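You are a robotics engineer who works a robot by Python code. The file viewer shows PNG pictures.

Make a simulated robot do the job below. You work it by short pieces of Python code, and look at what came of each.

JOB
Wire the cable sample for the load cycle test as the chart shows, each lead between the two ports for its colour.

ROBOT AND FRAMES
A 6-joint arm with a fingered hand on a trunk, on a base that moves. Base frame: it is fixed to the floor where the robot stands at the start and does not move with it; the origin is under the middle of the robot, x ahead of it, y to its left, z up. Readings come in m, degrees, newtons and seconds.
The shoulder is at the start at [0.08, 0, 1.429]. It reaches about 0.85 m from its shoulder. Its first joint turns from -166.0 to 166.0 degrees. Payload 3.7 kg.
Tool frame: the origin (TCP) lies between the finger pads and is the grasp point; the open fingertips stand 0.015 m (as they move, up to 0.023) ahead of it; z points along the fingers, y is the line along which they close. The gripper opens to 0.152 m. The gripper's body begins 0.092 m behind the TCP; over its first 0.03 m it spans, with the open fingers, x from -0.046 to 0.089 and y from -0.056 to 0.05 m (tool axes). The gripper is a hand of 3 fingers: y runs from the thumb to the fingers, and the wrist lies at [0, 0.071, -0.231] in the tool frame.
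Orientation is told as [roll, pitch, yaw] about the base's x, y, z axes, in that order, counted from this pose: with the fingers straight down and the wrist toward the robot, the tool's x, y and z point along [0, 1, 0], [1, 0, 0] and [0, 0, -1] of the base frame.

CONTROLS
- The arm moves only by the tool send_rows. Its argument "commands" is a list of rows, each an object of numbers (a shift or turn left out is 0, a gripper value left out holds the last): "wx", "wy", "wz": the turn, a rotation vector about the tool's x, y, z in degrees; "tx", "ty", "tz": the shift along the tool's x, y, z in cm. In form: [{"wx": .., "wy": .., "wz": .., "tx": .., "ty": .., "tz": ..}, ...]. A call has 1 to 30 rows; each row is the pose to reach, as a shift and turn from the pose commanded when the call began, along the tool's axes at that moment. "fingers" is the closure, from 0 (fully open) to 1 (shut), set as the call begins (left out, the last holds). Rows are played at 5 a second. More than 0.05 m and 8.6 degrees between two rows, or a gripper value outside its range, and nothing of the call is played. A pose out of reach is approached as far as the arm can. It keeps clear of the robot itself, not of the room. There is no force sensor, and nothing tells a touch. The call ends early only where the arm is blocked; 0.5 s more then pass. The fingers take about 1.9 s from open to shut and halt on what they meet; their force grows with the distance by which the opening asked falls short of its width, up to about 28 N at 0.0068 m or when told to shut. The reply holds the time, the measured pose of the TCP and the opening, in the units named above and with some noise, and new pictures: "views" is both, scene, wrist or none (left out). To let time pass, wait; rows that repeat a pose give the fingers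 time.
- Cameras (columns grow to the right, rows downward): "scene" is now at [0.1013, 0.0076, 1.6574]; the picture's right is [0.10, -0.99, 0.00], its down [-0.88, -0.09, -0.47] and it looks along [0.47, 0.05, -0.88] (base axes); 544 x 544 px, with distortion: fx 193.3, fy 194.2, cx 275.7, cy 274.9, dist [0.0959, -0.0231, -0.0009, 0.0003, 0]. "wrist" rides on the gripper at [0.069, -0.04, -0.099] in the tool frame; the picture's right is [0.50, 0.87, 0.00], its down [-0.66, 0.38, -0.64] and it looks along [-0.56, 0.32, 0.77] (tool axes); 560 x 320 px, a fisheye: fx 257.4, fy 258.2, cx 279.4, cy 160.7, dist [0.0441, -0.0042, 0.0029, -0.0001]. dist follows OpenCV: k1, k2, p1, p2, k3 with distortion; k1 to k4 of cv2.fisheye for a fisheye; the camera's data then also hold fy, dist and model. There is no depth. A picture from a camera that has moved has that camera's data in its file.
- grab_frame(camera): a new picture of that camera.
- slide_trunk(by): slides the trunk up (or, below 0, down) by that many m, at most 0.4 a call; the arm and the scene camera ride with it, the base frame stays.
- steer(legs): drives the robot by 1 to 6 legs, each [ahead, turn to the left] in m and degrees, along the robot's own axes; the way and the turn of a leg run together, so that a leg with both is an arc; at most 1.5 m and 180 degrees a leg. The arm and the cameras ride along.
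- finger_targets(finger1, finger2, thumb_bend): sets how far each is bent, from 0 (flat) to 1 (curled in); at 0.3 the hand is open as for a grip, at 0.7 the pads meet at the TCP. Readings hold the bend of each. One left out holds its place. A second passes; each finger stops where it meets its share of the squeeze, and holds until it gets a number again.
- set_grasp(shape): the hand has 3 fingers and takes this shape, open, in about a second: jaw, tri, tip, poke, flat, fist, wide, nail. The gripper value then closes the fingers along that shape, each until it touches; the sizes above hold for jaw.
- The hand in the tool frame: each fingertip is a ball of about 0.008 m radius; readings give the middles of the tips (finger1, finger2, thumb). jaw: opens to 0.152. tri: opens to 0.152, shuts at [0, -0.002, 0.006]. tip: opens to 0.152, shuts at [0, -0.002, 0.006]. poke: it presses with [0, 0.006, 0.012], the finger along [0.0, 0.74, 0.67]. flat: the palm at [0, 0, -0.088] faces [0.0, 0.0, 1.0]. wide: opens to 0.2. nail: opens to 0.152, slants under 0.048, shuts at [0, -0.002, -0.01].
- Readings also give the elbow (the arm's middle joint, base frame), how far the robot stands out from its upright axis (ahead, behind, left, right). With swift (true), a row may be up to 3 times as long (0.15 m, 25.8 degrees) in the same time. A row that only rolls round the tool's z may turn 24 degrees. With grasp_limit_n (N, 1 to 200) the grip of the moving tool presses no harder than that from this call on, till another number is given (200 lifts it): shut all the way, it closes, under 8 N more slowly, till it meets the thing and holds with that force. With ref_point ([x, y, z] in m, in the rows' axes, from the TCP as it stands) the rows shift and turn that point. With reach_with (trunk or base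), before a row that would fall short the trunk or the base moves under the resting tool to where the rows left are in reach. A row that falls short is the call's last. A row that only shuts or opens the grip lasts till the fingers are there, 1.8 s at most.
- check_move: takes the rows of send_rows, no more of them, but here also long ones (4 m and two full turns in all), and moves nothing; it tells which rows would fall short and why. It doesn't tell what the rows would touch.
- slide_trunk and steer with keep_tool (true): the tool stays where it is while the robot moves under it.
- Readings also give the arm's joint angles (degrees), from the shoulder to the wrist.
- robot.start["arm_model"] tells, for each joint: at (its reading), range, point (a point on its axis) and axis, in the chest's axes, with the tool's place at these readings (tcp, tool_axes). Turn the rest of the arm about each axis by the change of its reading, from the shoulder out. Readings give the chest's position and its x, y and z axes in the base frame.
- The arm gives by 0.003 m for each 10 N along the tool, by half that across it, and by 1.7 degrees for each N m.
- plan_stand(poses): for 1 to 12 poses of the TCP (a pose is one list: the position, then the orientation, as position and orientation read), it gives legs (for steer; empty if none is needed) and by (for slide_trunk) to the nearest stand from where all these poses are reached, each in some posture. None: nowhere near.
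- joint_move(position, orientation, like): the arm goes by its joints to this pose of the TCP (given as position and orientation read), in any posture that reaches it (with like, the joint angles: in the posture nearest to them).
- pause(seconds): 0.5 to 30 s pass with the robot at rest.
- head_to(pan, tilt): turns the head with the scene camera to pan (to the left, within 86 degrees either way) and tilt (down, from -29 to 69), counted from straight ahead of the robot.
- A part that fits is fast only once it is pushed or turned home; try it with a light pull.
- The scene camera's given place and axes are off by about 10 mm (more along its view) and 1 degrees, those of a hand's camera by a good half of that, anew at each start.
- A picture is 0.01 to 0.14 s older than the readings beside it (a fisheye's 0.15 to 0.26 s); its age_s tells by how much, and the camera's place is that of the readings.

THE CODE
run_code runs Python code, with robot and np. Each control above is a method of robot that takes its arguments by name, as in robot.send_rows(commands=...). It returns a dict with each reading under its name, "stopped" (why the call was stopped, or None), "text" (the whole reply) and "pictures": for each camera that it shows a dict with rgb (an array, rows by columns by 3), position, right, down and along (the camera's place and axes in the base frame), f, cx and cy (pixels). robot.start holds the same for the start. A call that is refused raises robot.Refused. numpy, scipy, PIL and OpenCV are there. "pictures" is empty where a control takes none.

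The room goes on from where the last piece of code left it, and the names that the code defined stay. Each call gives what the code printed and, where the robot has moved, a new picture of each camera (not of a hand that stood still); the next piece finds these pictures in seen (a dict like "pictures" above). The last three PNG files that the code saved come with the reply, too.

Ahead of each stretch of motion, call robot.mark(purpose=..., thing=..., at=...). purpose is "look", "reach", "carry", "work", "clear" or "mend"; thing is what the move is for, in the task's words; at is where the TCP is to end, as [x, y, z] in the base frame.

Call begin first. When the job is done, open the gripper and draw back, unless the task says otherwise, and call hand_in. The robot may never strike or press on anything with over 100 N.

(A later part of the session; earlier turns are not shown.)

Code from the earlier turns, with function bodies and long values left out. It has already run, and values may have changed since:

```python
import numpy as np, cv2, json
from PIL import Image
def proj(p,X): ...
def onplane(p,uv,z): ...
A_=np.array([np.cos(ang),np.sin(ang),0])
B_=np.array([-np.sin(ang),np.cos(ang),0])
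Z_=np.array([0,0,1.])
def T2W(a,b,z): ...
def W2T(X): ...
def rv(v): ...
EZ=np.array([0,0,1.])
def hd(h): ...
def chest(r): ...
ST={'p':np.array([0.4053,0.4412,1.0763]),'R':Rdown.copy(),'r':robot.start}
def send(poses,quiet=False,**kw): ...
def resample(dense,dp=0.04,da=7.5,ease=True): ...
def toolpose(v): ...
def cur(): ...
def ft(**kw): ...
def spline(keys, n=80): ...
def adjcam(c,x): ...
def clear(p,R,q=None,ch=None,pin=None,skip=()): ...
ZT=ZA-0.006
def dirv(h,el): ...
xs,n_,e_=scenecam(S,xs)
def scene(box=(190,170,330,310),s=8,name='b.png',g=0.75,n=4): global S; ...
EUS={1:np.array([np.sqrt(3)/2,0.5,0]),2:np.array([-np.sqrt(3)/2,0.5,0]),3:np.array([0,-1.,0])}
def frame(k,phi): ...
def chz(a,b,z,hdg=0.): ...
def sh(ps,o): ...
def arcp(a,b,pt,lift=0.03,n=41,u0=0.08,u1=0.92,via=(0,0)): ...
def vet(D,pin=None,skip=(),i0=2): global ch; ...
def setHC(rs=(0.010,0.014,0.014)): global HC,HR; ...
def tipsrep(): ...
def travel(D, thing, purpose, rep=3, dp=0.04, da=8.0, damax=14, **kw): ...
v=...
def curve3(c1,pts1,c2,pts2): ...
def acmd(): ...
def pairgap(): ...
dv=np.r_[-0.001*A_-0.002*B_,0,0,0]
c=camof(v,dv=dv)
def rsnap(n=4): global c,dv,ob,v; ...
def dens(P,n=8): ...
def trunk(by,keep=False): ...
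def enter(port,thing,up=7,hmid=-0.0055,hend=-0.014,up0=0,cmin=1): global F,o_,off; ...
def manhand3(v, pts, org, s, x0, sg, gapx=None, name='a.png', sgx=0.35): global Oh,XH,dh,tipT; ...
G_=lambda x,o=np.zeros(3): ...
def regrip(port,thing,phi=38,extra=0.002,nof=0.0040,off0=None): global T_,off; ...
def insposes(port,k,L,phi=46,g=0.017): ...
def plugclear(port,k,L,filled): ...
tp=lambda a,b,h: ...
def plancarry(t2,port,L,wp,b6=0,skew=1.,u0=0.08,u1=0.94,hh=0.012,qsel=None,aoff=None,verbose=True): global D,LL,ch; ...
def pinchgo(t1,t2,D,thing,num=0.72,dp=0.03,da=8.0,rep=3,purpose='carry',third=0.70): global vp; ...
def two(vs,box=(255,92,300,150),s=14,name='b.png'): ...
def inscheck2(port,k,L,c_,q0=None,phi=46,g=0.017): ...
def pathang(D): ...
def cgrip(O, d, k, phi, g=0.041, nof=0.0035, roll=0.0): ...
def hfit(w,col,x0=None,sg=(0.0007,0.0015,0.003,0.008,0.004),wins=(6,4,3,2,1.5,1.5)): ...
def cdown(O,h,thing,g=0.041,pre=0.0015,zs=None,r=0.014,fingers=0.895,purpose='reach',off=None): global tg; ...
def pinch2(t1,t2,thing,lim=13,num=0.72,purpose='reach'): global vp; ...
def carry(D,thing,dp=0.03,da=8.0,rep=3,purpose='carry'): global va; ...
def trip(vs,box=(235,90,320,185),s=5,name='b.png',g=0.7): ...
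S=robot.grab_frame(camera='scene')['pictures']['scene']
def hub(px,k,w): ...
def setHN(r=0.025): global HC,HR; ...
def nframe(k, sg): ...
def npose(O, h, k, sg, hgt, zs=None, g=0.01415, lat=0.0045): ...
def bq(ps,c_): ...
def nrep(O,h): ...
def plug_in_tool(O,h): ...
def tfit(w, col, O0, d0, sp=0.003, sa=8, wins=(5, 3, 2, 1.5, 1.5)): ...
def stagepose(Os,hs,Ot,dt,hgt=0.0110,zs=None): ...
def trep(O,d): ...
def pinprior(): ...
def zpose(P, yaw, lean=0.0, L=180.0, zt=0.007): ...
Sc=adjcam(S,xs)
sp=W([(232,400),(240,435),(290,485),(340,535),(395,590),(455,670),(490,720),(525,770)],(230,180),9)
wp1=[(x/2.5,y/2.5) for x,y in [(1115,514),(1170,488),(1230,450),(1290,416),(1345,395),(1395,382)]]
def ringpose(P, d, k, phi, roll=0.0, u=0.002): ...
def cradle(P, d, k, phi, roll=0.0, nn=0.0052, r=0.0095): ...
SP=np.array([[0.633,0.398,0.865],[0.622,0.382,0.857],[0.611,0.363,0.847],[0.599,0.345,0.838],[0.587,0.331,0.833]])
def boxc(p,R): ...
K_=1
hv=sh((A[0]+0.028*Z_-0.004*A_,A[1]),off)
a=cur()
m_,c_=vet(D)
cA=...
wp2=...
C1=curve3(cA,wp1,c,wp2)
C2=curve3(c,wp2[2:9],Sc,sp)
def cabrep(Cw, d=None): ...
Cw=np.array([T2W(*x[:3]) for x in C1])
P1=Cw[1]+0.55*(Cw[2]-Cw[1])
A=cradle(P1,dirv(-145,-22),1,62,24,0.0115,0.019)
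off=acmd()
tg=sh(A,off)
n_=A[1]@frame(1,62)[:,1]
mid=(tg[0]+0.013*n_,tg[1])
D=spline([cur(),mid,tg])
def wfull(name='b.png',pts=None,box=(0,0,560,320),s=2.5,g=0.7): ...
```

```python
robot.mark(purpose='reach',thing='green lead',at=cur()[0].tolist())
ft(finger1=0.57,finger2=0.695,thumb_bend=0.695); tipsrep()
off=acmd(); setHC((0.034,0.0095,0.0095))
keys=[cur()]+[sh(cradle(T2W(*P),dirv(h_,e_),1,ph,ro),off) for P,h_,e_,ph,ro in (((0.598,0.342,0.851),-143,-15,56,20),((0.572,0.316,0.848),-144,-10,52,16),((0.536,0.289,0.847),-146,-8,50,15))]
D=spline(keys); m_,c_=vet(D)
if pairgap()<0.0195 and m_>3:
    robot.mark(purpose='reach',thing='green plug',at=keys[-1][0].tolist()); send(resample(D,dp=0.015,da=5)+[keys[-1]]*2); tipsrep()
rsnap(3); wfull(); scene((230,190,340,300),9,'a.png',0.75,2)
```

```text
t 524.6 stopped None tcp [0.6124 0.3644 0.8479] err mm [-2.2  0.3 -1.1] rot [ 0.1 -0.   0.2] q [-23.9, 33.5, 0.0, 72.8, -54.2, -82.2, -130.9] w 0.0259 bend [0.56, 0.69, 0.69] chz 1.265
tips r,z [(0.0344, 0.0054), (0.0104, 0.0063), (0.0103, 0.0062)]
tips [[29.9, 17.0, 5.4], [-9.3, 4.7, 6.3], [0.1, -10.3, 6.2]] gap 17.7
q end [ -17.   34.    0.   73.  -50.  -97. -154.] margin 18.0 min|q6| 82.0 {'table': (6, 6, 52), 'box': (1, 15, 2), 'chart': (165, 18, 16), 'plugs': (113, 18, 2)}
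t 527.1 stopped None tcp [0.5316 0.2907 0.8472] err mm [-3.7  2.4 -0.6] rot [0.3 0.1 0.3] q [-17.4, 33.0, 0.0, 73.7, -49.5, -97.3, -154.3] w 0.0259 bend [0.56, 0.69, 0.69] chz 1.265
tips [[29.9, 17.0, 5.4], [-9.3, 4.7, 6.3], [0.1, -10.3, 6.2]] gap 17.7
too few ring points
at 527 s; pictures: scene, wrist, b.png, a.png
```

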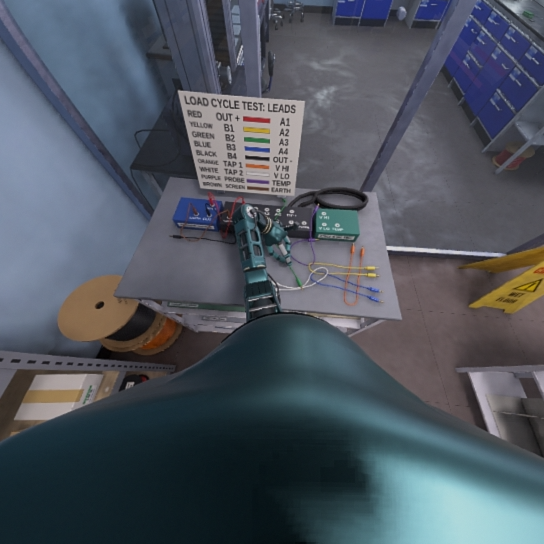

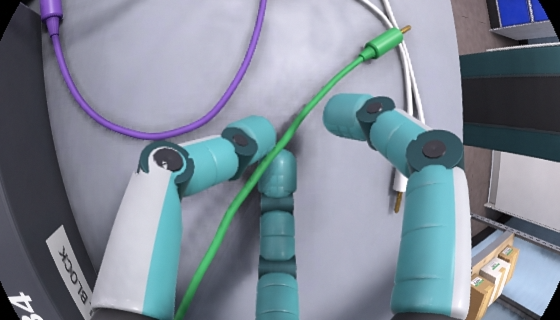

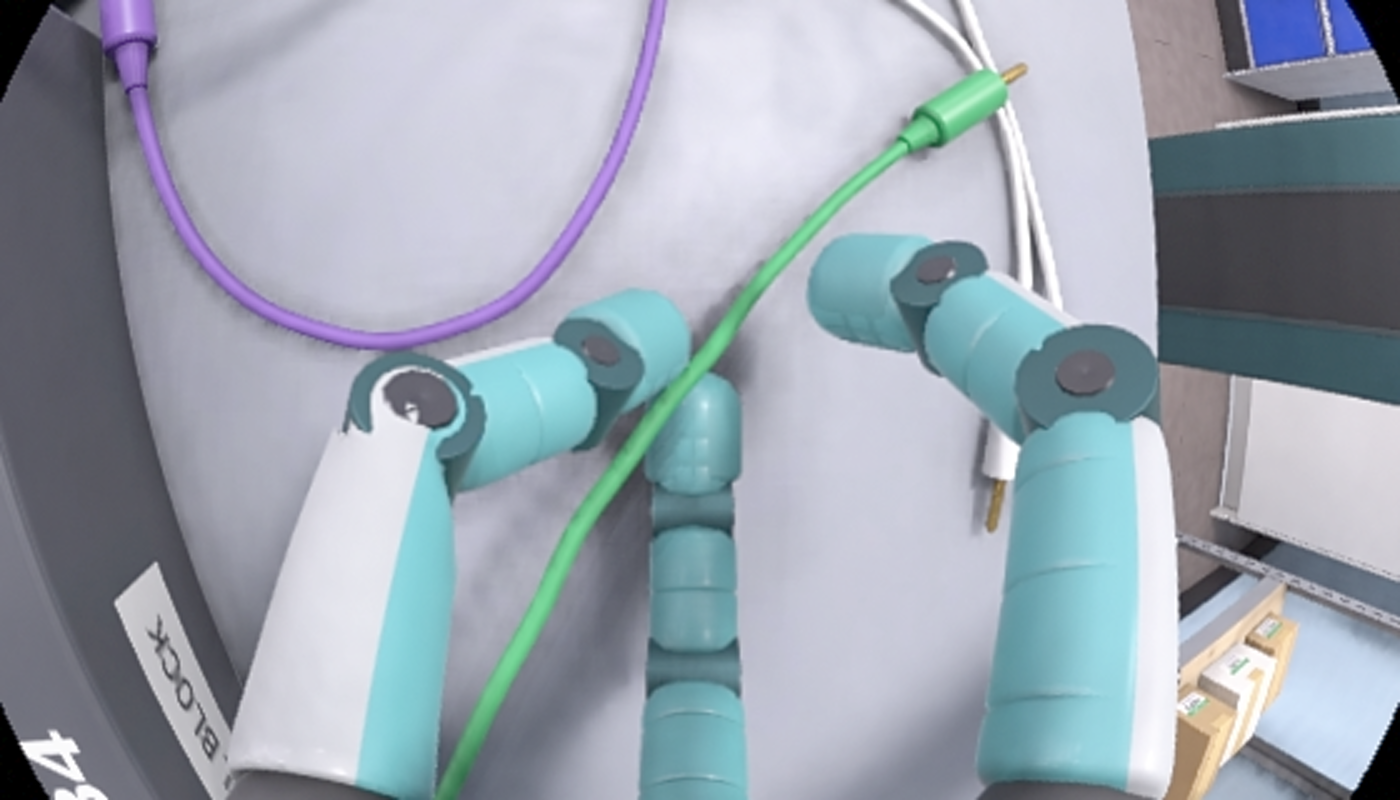

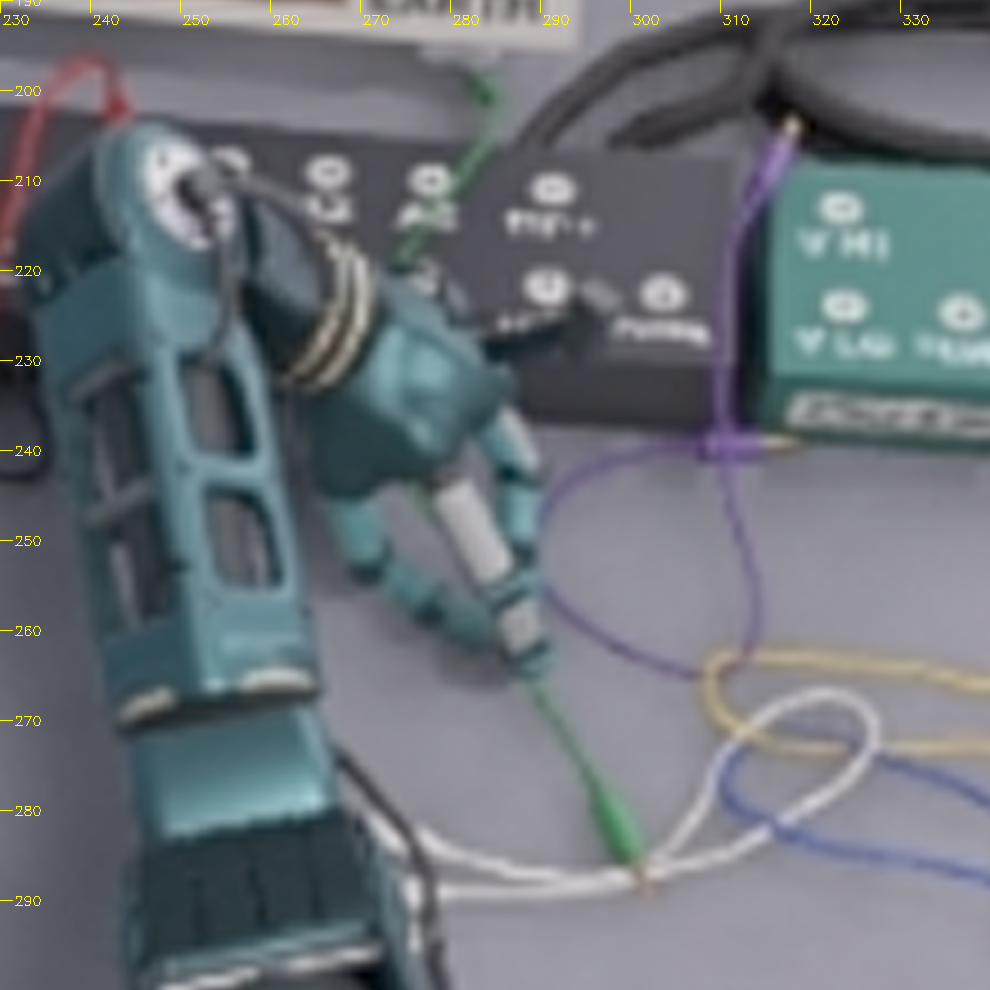

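```python
X=onplane(c,np.array([[400,33],[373,51],[362,58]],float),0.828); print(W2T(X))
d_=W2T(X[0]-X[2]); print(np.degrees(np.arctan2(d_[1],d_[0])))
off=acmd(); keys=[cur()]+[sh(cradle(T2W(*P),dirv(h_,e_),1,ph,ro),off) for P,h_,e_,ph,ro in (((0.510,0.272,0.845),-146,-8,49,14),((0.484,0.254,0.845),-146,-8,48,14))]
D=spline(keys); m_,c_=vet(D)
if m_>3:
    robot.mark(purpose='reach',thing='green plug',at=keys[-1][0].tolist()); send(resample(D,dp=0.035,da=5,ease=False)+[keys[-1]]*2); tipsrep()
rsnap(3); wfull(); scene((230,190,340,310),8,'a.png',0.75,2)
```

```text
[[0.4261 0.2202 0.828 ]
 [0.4543 0.2349 0.828 ]
 [0.4642 0.2398 0.828 ]]
-152.75784615954876
q end [ -14.   24.    0.   88.  -50. -101. -162.] margin 10.1 min|q6| 97.0 {'table': (4, 6, 19), 'box': (52, 18, 2), 'chart': (201, 18, 2), 'plugs': (158, 21, 2)}
t 528.1 stopped None tcp [0.4812 0.2534 0.8456] err mm [-2.8  1.5 -0.5] rot [0.2 0.  0.2] q [-14.5, 23.7, 0.0, 89.2, -49.5, -101.0, -162.1] w 0.0259 bend [0.56, 0.69, 0.69] chz 1.2656
tips [[29.9, 17.0, 5.4], [-9.3, 4.7, 6.3], [0.1, -10.3, 6.2]] gap 17.7
no ports
at 529 s; pictures: scene, wrist, b.png, a.png
```

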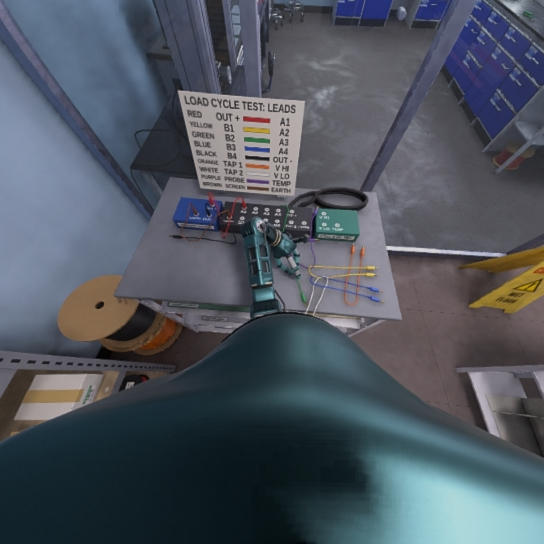

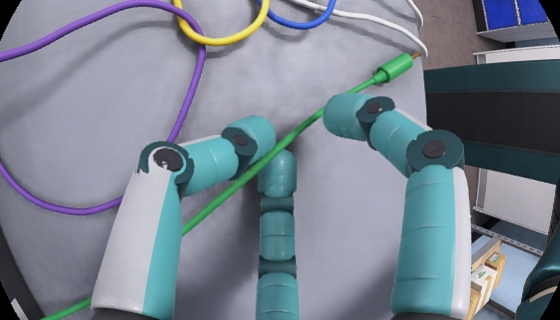

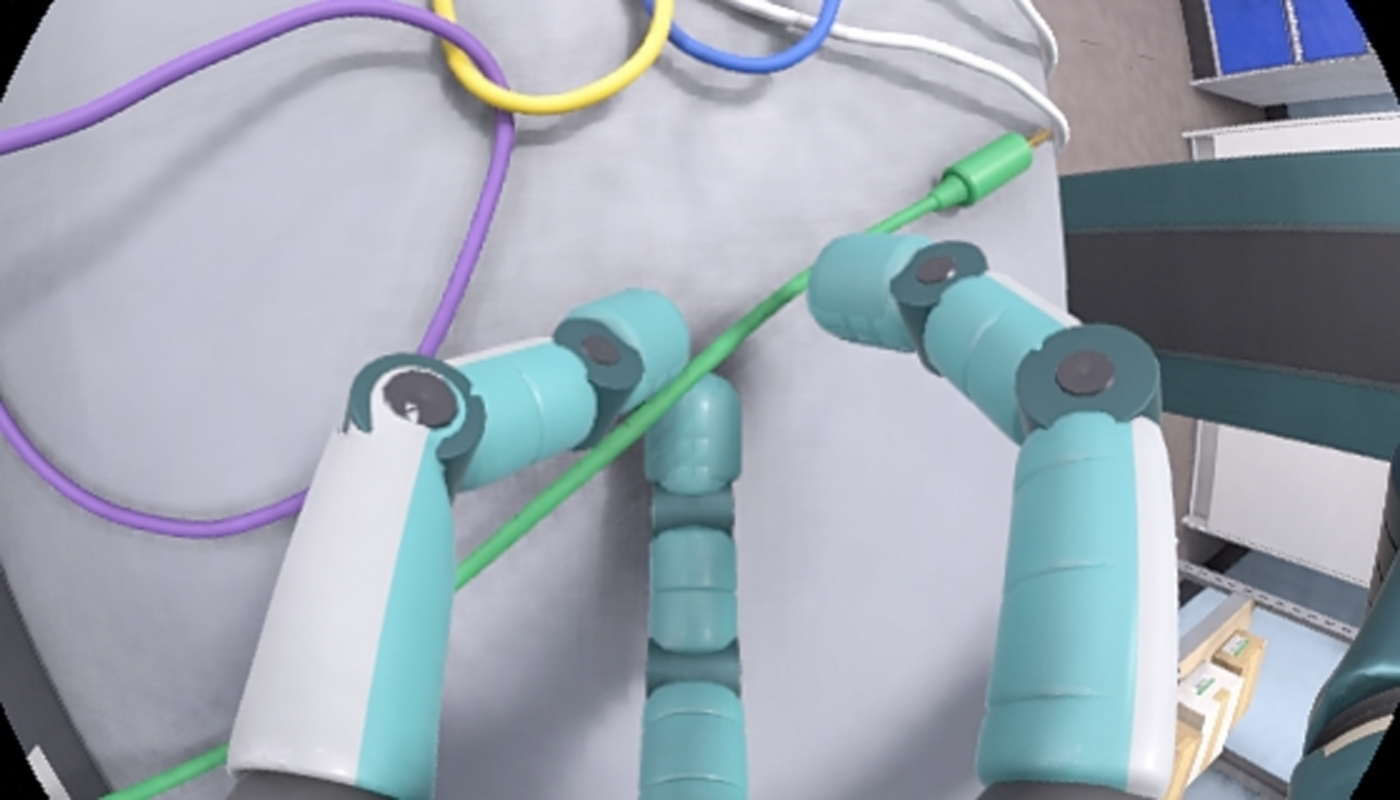

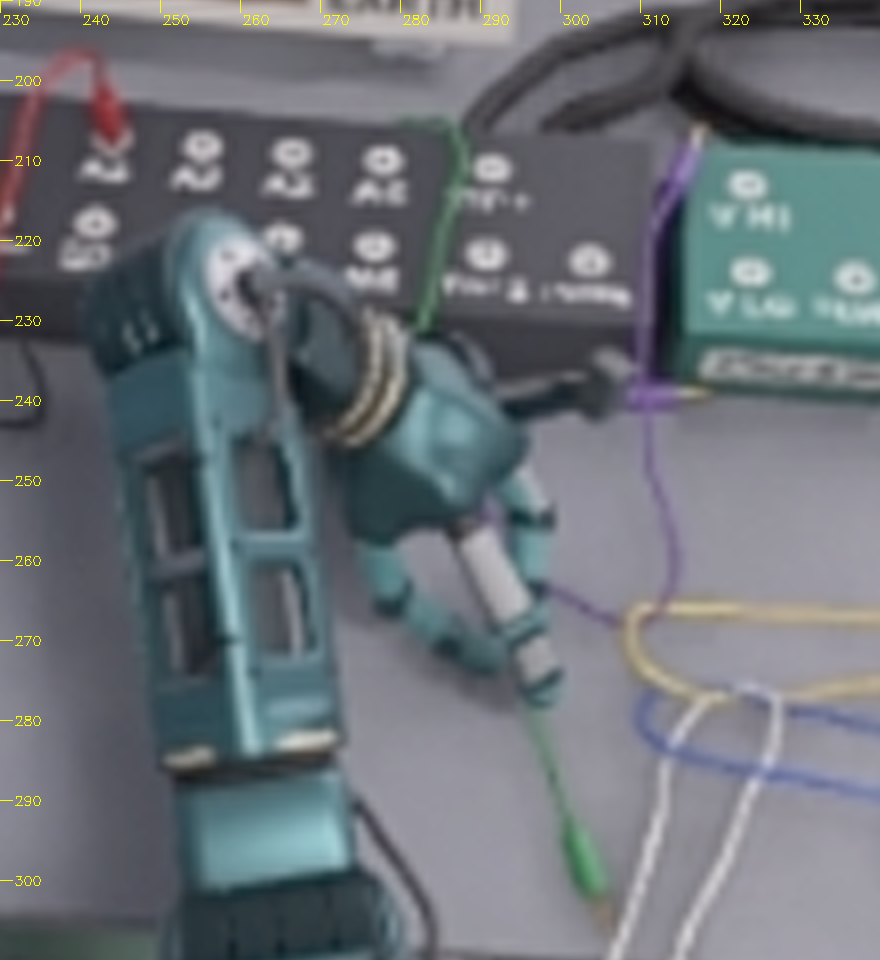

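```python
scene((280,250,400,330),10,'a.png',0.75,4); print(S['nf'])
Sc=adjcam(S,xs)
print(W2T(onplane(Sc,np.array([[318,277],[327,277],[313,290],[307,309],[315,309],[302,293],[304,302]],float),ZT+0.003)).round(3))
rsnap(2); wfull(box=(300,0,560,130),s=5)
```

```text
(4, 4)
[[0.473 0.151 0.823]
 [0.476 0.116 0.823]
 [0.415 0.171 0.823]
 [0.338 0.192 0.823]
 [0.341 0.163 0.823]
 [0.398 0.212 0.823]
 [0.363 0.204 0.823]]
no ports
at 529 s; pictures: a.png, b.png
```

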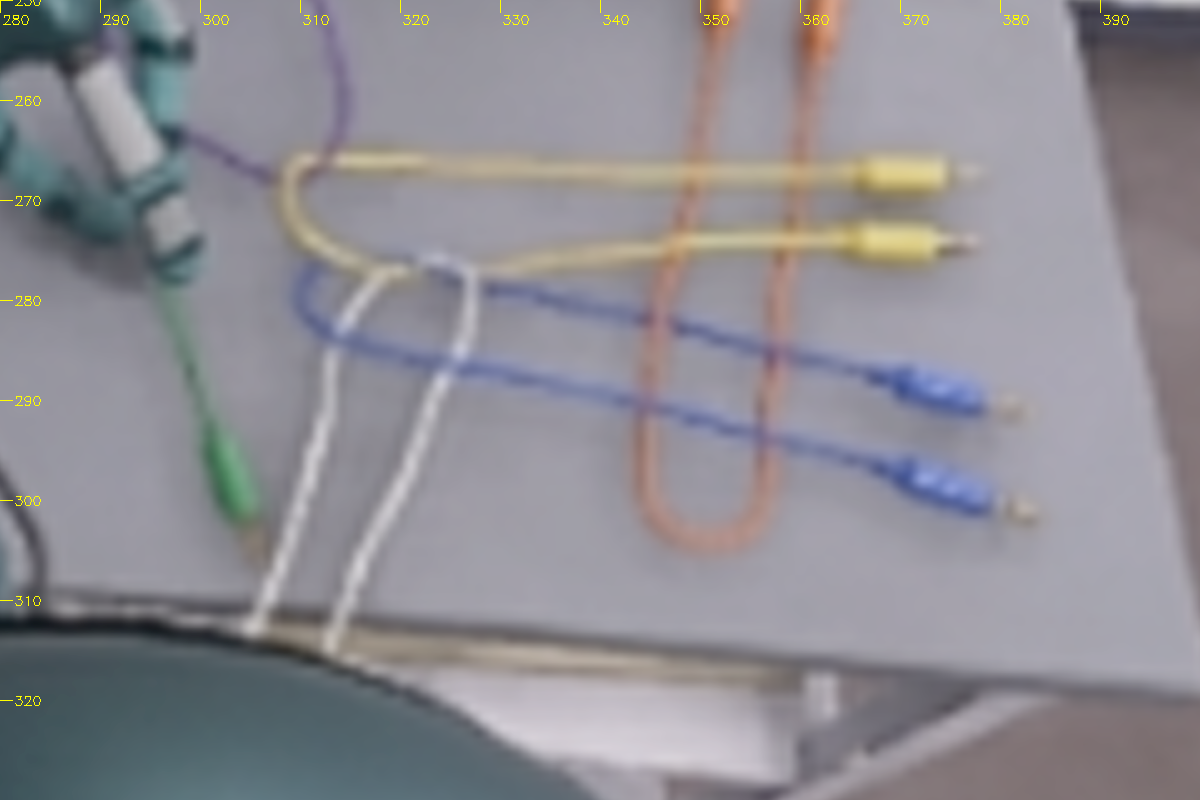

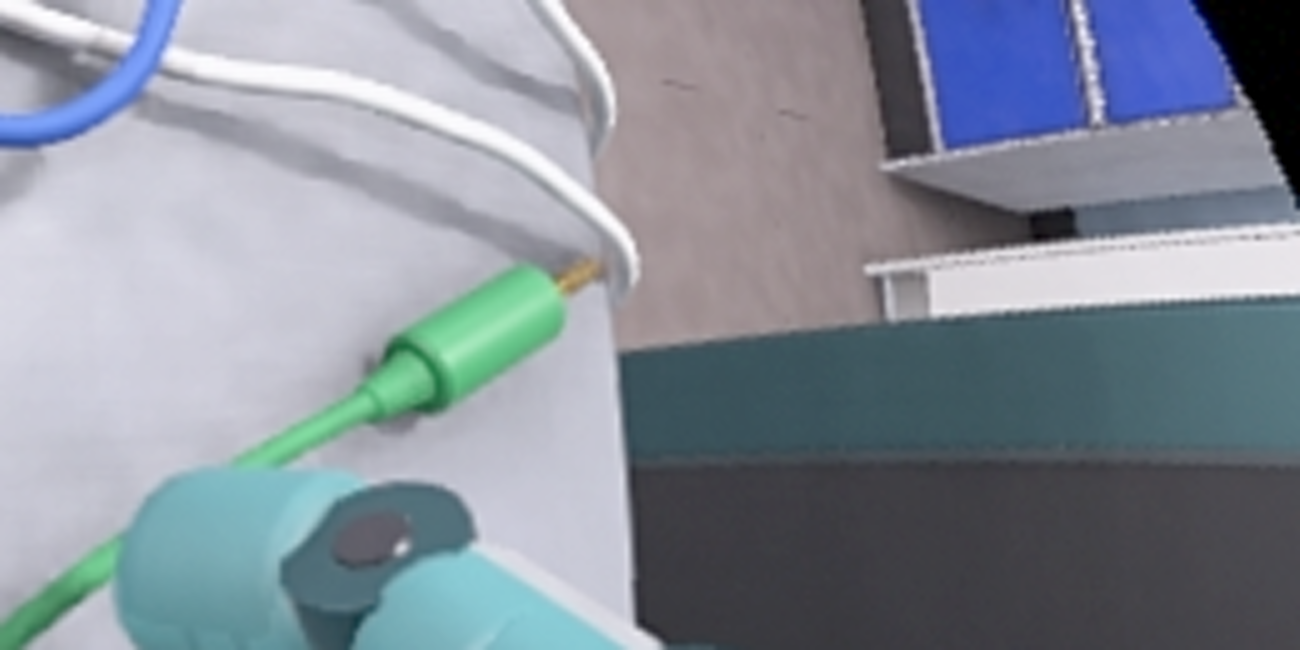

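```python
S0=S; p_,R_=cur(); tg=(p_+0.075*Z_+0.045*A_+0.028*B_,R_); D=spline([(p_,R_),(p_+0.02*Z_+0.022*A_+0.013*B_,R_),tg]); m_,c_=vet(D)
if m_>2:
    robot.mark(purpose='carry',thing='green lead',at=tg[0].tolist()); send(resample(D,dp=0.025)+[tg]); ft(finger1=0.70); tipsrep(); rsnap(2); wfull(); scene((260,230,380,330),9,'a.png',0.75,2)
```

```text
q end [ -16.   37.    0.   82.  -52. -106. -166.] margin 5.8 min|q6| 101.0 {'table': (5, 6, 2), 'box': (79, 16, 44), 'chart': (202, 18, 78), 'plugs': (191, 21, 33)}
t 530.7 stopped None tcp [0.5255 0.2807 0.9214] err mm [-3.4  0.8  0.3] rot [0.2 0.1 0.2] q [-16.2, 36.5, 0.0, 83.3, -51.4, -106.7, -166.6] w 0.0259 bend [0.56, 0.69, 0.69] chz 1.2658
t 531.8 stopped None tcp [0.5256 0.2807 0.9213] err mm [-3.3  0.9  0.2] rot [ 0.3 -0.   0.3] q [-16.2, 36.4, 0.0, 83.4, -51.4, -106.6, -166.6] w 0.0023 bend [0.69, 0.69, 0.69] chz 1.2658
tips r,z [(0.0104, 0.0071), (0.0104, 0.0063), (0.0103, 0.0062)]
tips [[9.3, 4.7, 7.1], [-9.3, 4.7, 6.3], [0.1, -10.3, 6.2]] gap 17.7
rings {'B3': 9, 'B4': 35, 'TAP2': 36, 'PROBE': 13} dv [6.5 0.9 1.4] [-0.06 -0.02  0.05] med 0.1 actual-cmd [2.9 0.9 1.7]
at 532 s; pictures: scene, wrist, b.png, a.png
```

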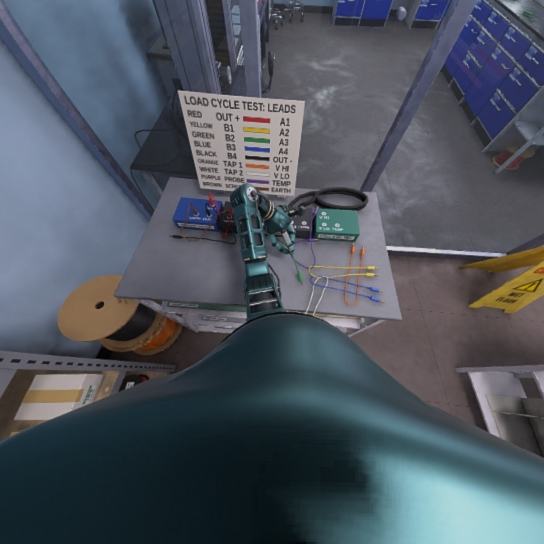

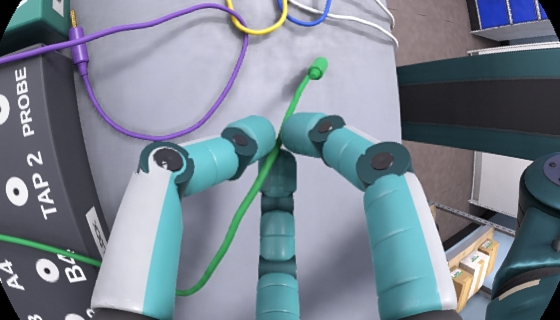

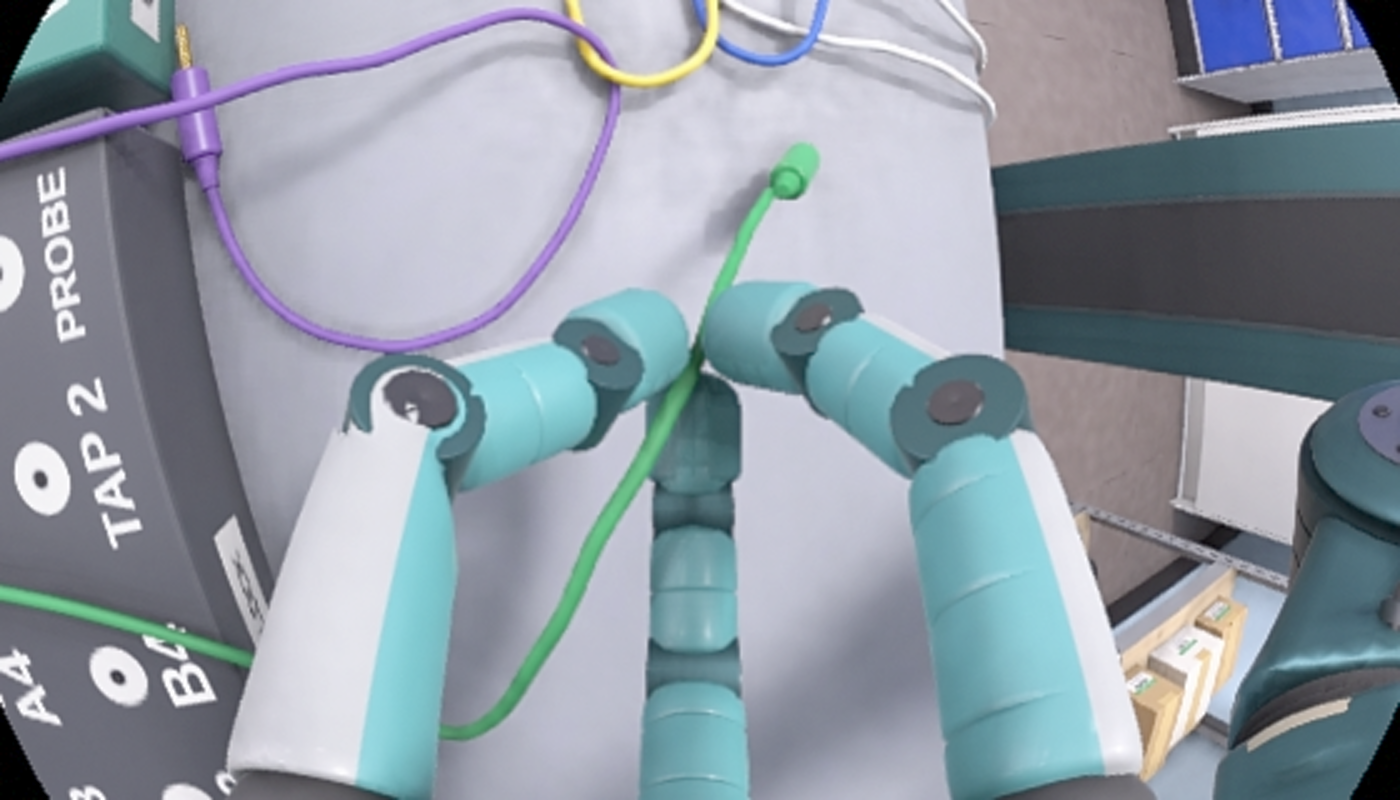

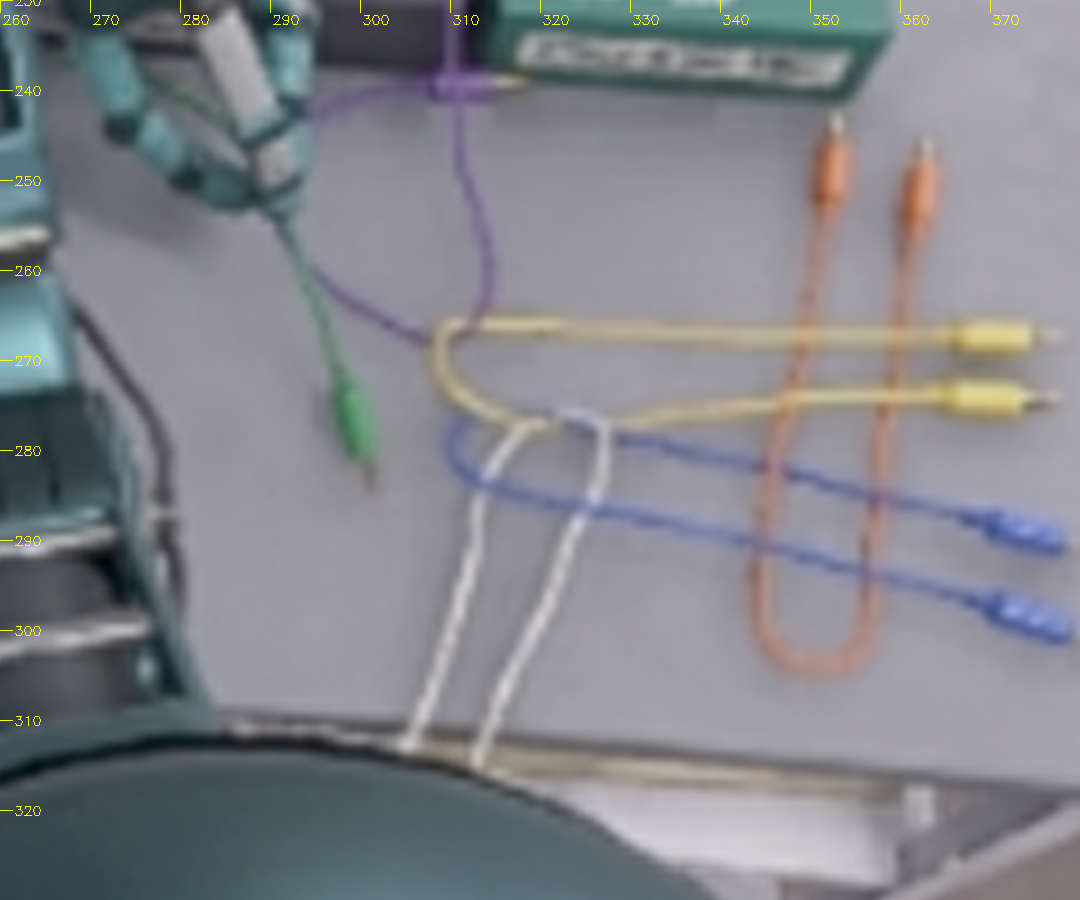

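```python
ch=chest(ST['r']); setHC((0.0104,)*3)
def hang(P,L,phi,k=1):
    n=hd(L); R=np.array([np.cross(n,-Z_),n,-Z_]).T@frame(k,phi).T; return P-R@(0.007*EZ),R
for L in (195,210,220):
    for phi in (25,35):
        print(L,phi,[bq(hang(T2W(*P),L,phi),ch) for P in ((0.50,0.34,1.04),(0.48,0.42,1.15),(0.62,0.40,1.12),(0.758,0.389,1.055),(0.758,0.389,1.01),(0.758,0.389,0.92))])
```

```text
195 25 [(-3, [142, -118, -148]), (-13, [137, -128, -164]), (4, [110, -111, -140]), (33, [71, -82, -124]), (37, [70, -78, -120]), (48, [63, -67, -112])]
195 35 [(-2, [149, -109, -140]), (-7, [145, -122, -159]), (10, [119, -105, -136]), (38, [83, -77, -120]), (43, [81, -72, -116]), (55, [73, -60, -107])]
210 25 [(-3, [144, -118, -151]), (-19, [141, -134, -166]), (5, [114, -110, -147]), (34, [75, -78, -138]), (36, [74, -73, -136]), (41, [67, -60, -131])]
210 35 [(-3, [150, -108, -144]), (-15, [149, -130, -159]), (11, [122, -104, -141]), (38, [85, -72, -134]), (40, [83, -66, -132]), (45, [75, -53, -127])]
220 25 [(-2, [144, -117, -153]), (-23, [142, -138, -162]), (6, [114, -109, -150]), (25, [74, -76, -147]), (26, [73, -70, -146]), (28, [66, -57, -144])]
220 35 [(-1, [148, -107, -147]), (-19, [150, -134, -153]), (12, [121, -103, -145]), (28, [84, -70, -144]), (28, [82, -64, -144]), (29, [74, -49, -143])]
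at 532 s; pictures: none, as the robot has not moved
```

```python
for cz in (1.42,1.47):
  c_=chz(0.015,0.291,cz)
  for L in (200,215):
    for phi in (25,35):
        print(cz,L,phi,[bq(hang(T2W(*P),L,phi),c_) for P in ((0.50,0.34,1.12),(0.48,0.42,1.14),(0.62,0.40,1.12),(0.758,0.389,1.055),(0.758,0.389,1.01))])
```

```text
1.42 200 25 [(8, [139, -102, -139]), (6, [138, -109, -135]), (24, [109, -91, -129]), (54, [62, -61, -116]), (52, [54, -54, -111])]
1.42 200 35 [(3, [144, -90, -132]), (4, [143, -99, -127]), (31, [116, -82, -123]), (61, [72, -54, -111]), (62, [64, -47, -105])]
1.42 215 25 [(7, [140, -99, -149]), (5, [142, -106, -143]), (29, [111, -86, -142]), (36, [64, -55, -136]), (39, [57, -47, -133])]
1.42 215 35 [(3, [144, -86, -144]), (1, [146, -94, -136]), (30, [117, -77, -137]), (38, [72, -47, -134]), (41, [65, -39, -131])]
1.47 200 25 [(12, [135, -91, -133]), (13, [134, -101, -127]), (32, [105, -83, -124]), (51, [53, -53, -110]), (39, [41, -45, -101])]
1.47 200 35 [(9, [138, -78, -125]), (9, [138, -89, -118]), (36, [111, -73, -118]), (61, [63, -47, -104]), (50, [52, -39, -94])]
1.47 215 25 [(11, [136, -87, -146]), (9, [138, -95, -138]), (33, [107, -78, -139]), (39, [56, -46, -133]), (43, [45, -36, -127])]
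1.47 215 35 [(9, [138, -73, -143]), (6, [141, -81, -131]), (35, [112, -67, -135]), (41, [64, -38, -131]), (46, [53, -28, -126])]
at 532 s; pictures: none, as the robot has not moved
```

```python
tg=hang(T2W(0.485,0.46,1.125),205,28)
robot.mark(purpose='carry',thing='green lead',at=tg[0].tolist()); trunk(0.20)
ch=chest(ST['r']); D=arcp(cur(),tg,np.array([0,0,0.007]),lift=0.0,u0=0.02,u1=0.98); m_,c_=vet(D)
if m_>3: travel(D,'green lead','carry',dp=0.03,da=7,rep=2); tipsrep()
rsnap(2); wfull(); scene((200,150,380,330),6,'a.png',0.75,2)
```

```text
t 535.0 stopped None tcp [0.5257 0.2808 1.119 ] err mm [-3.2  0.9 -1.3] rot [0.2 0.1 0.2] q [-16.2, 36.5, 0.0, 83.3, -51.4, -106.7, -166.6] w 0.002 bend [0.69, 0.69, 0.69] chz 1.465
q end [ -35.   10.    0.  131.  -41.  -94. -122.] margin 5.8 min|q6| 94.0 {'table': (279, 6, 2), 'box': (257, 12, 2), 'chart': (205, 18, 2), 'plugs': (293, 12, 39)}
t 538.5 stopped None tcp [0.4788 0.4592 1.1307] err mm [-3.3  0.6 -0.5] rot [-0.   0.4 -0.1] q [-35.2, 10.2, 0.0, 131.4, -41.7, -94.8, -122.4] w 0.002 bend [0.69, 0.69, 0.69] chz 1.465
tips [[8.0, 5.0, 7.4], [-10.2, 6.8, 6.0], [0.1, -10.5, 5.3]] gap 20.1
no ports
at 539 s; pictures: scene, wrist, b.png, a.png
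```

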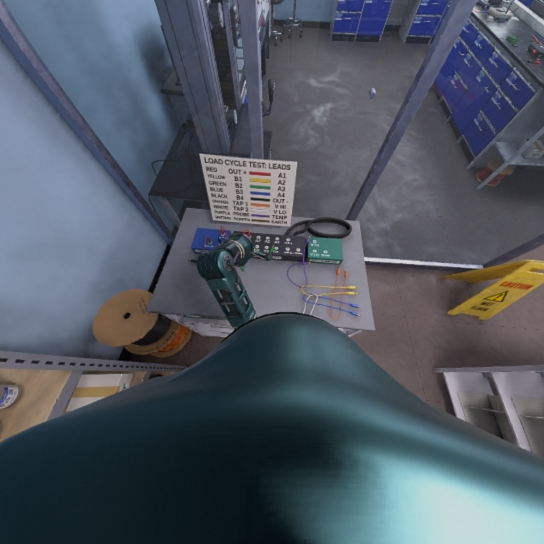

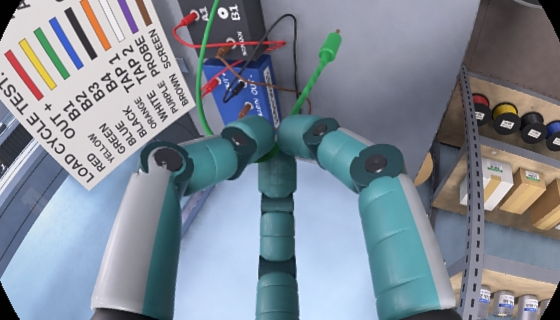

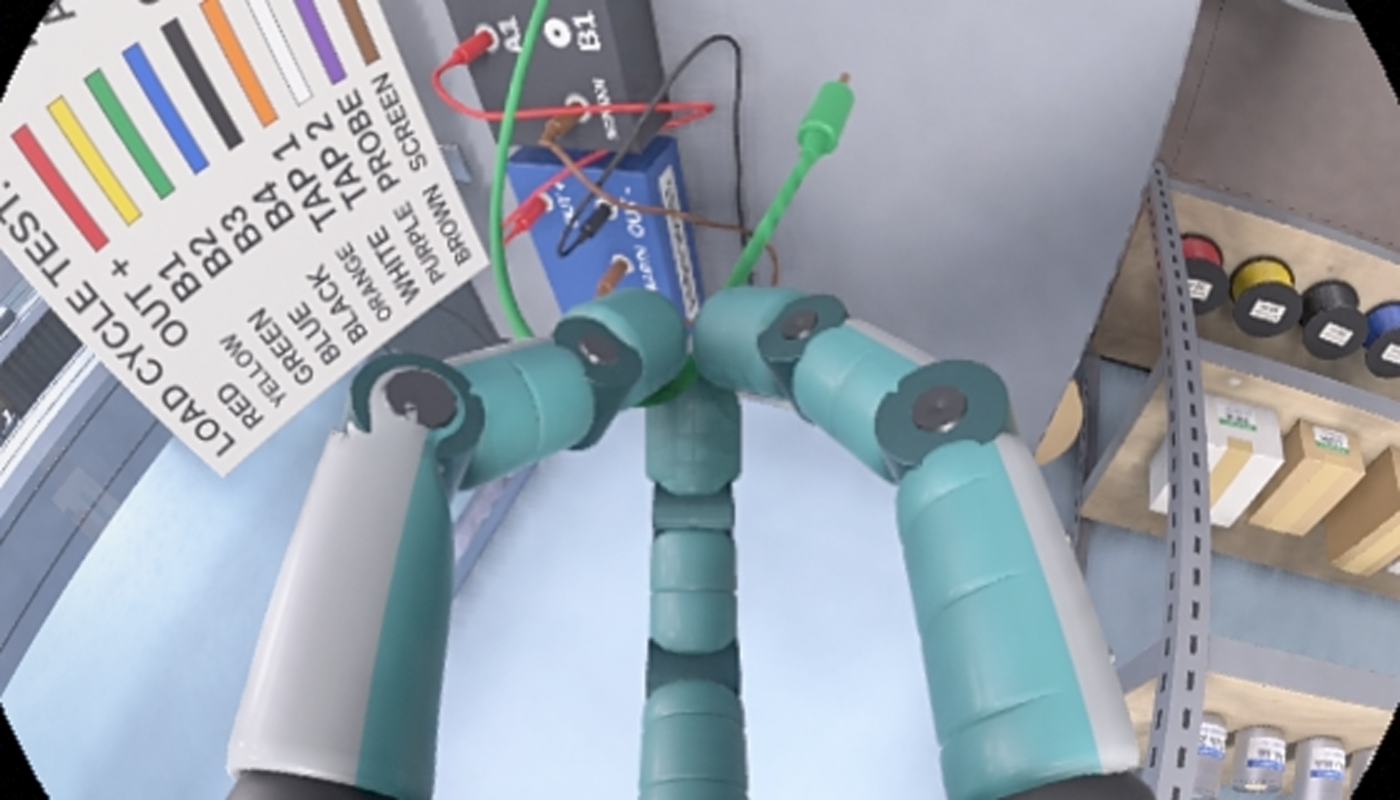

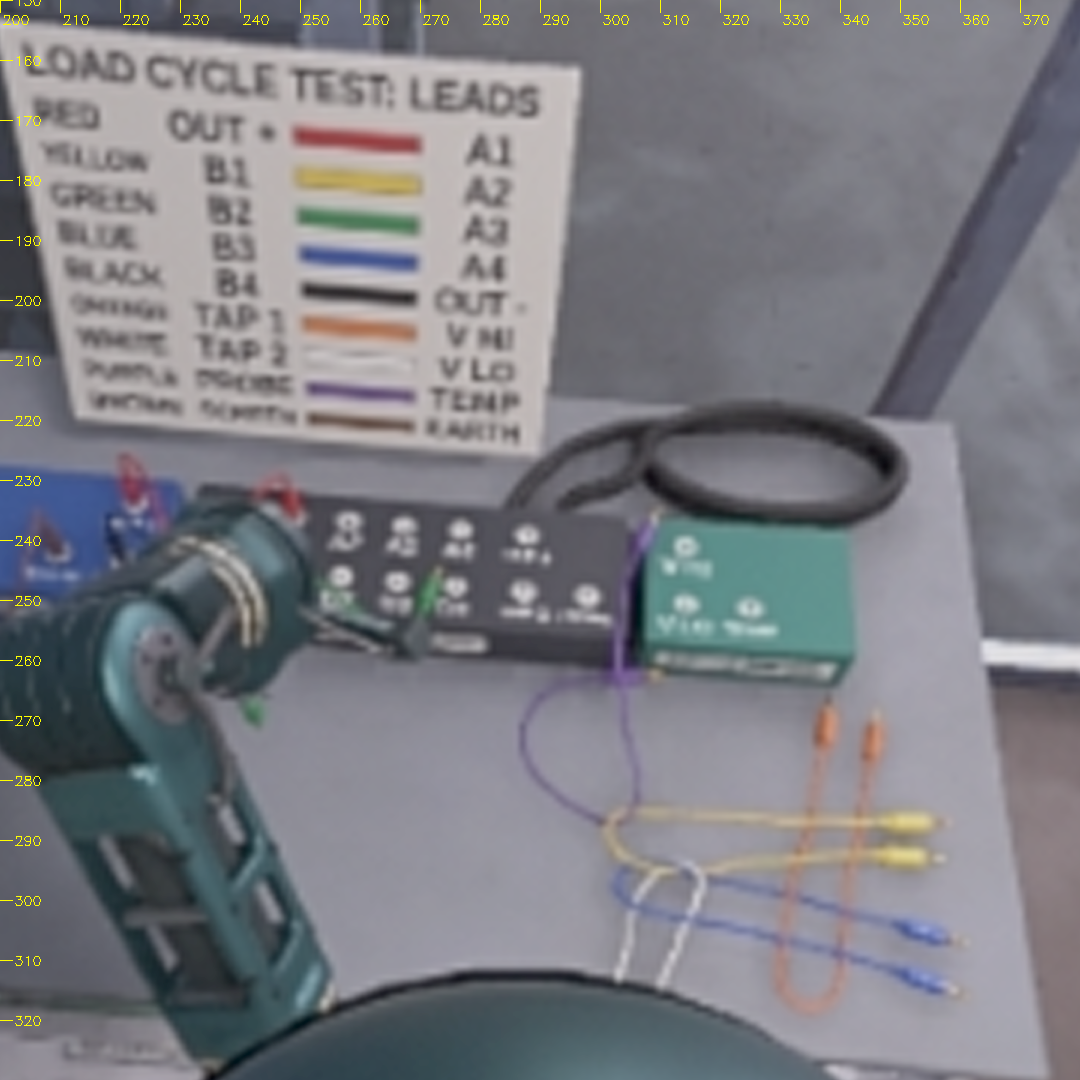

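```python
ch=chest(ST['r']); robot.mark(purpose='carry',thing='green lead',at=T2W(0.758,0.389,1.06).tolist())
ft(finger2=0.71,thumb_bend=0.705); tipsrep()
k1=hang(T2W(0.455,0.50,1.145),205,28); print(bq(k1,ch))
D=spline([cur(),hang(T2W(0.465,0.485,1.14),205,28),k1]); m_,c_=vet(D)
if m_>2 and pairgap()>0.0175:
    send(resample(D,dp=0.025)+[k1]*2); tipsrep(); rsnap(2); wfull(); scene((200,150,380,330),6,'a.png',0.75,2)
```

```text
t 539.4 stopped None tcp [0.4787 0.4591 1.1307] err mm [-3.3  0.5 -0.5] rot [-0.   0.4 -0.1] q [-35.2, 10.2, 0.0, 131.4, -41.7, -94.9, -122.4] w 0.0021 bend [0.69, 0.69, 0.7] chz 1.465
tips r,z [(0.0094, 0.0074), (0.0098, 0.007), (0.0103, 0.0068)]
tips [[8.0, 5.0, 7.4], [-8.6, 4.6, 7.0], [0.1, -10.3, 6.8]] gap 17.3
(13, [133, -102, -121])
q end [ -45.   13.    0.  133.  -49. -102. -121.] margin 13.3 min|q6| 94.0 {'table': (285, 22, 2), 'box': (288, 12, 2), 'chart': (312, 16, 2), 'plugs': (294, 12, 2)}
at 539 s; pictures: scene, wrist
```

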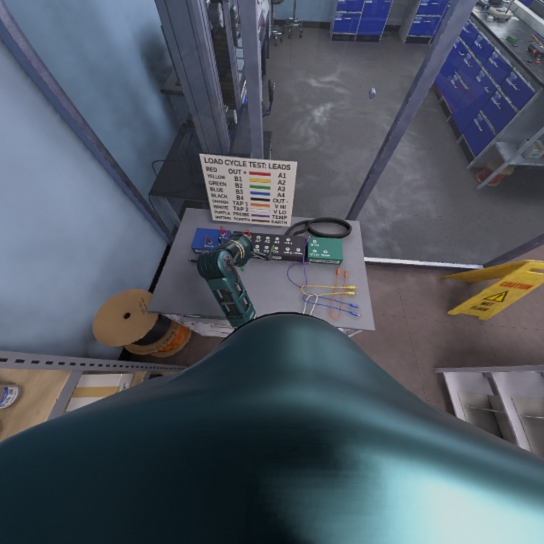

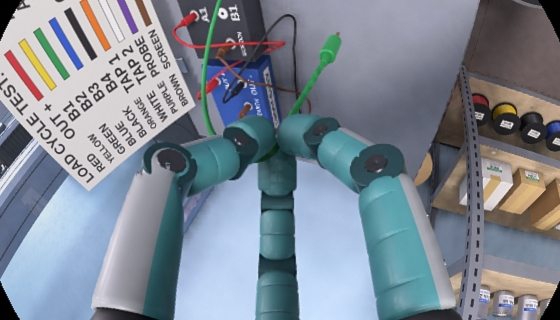

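```python
robot.mark(purpose='carry',thing='green lead',at=k1[0].tolist())
send(resample(D,dp=0.025)+[k1]*2); tipsrep(); rsnap(2); wfull(); scene((200,200,340,330),7,'a.png',0.75,2)
```

```text
t 541.1 stopped None tcp [0.4491 0.4998 1.1518] err mm [-2.9  1.2  0.6] rot [-0.   0.4 -0.1] q [-45.2, 13.5, 0.0, 132.9, -49.7, -102.4, -121.7] w 0.0021 bend [0.69, 0.69, 0.7] chz 1.465
tips [[8.0, 5.0, 7.4], [-8.6, 4.6, 7.0], [0.1, -10.3, 6.8]] gap 17.3
no ports
at 542 s; pictures: scene, wrist, b.png, a.png
```

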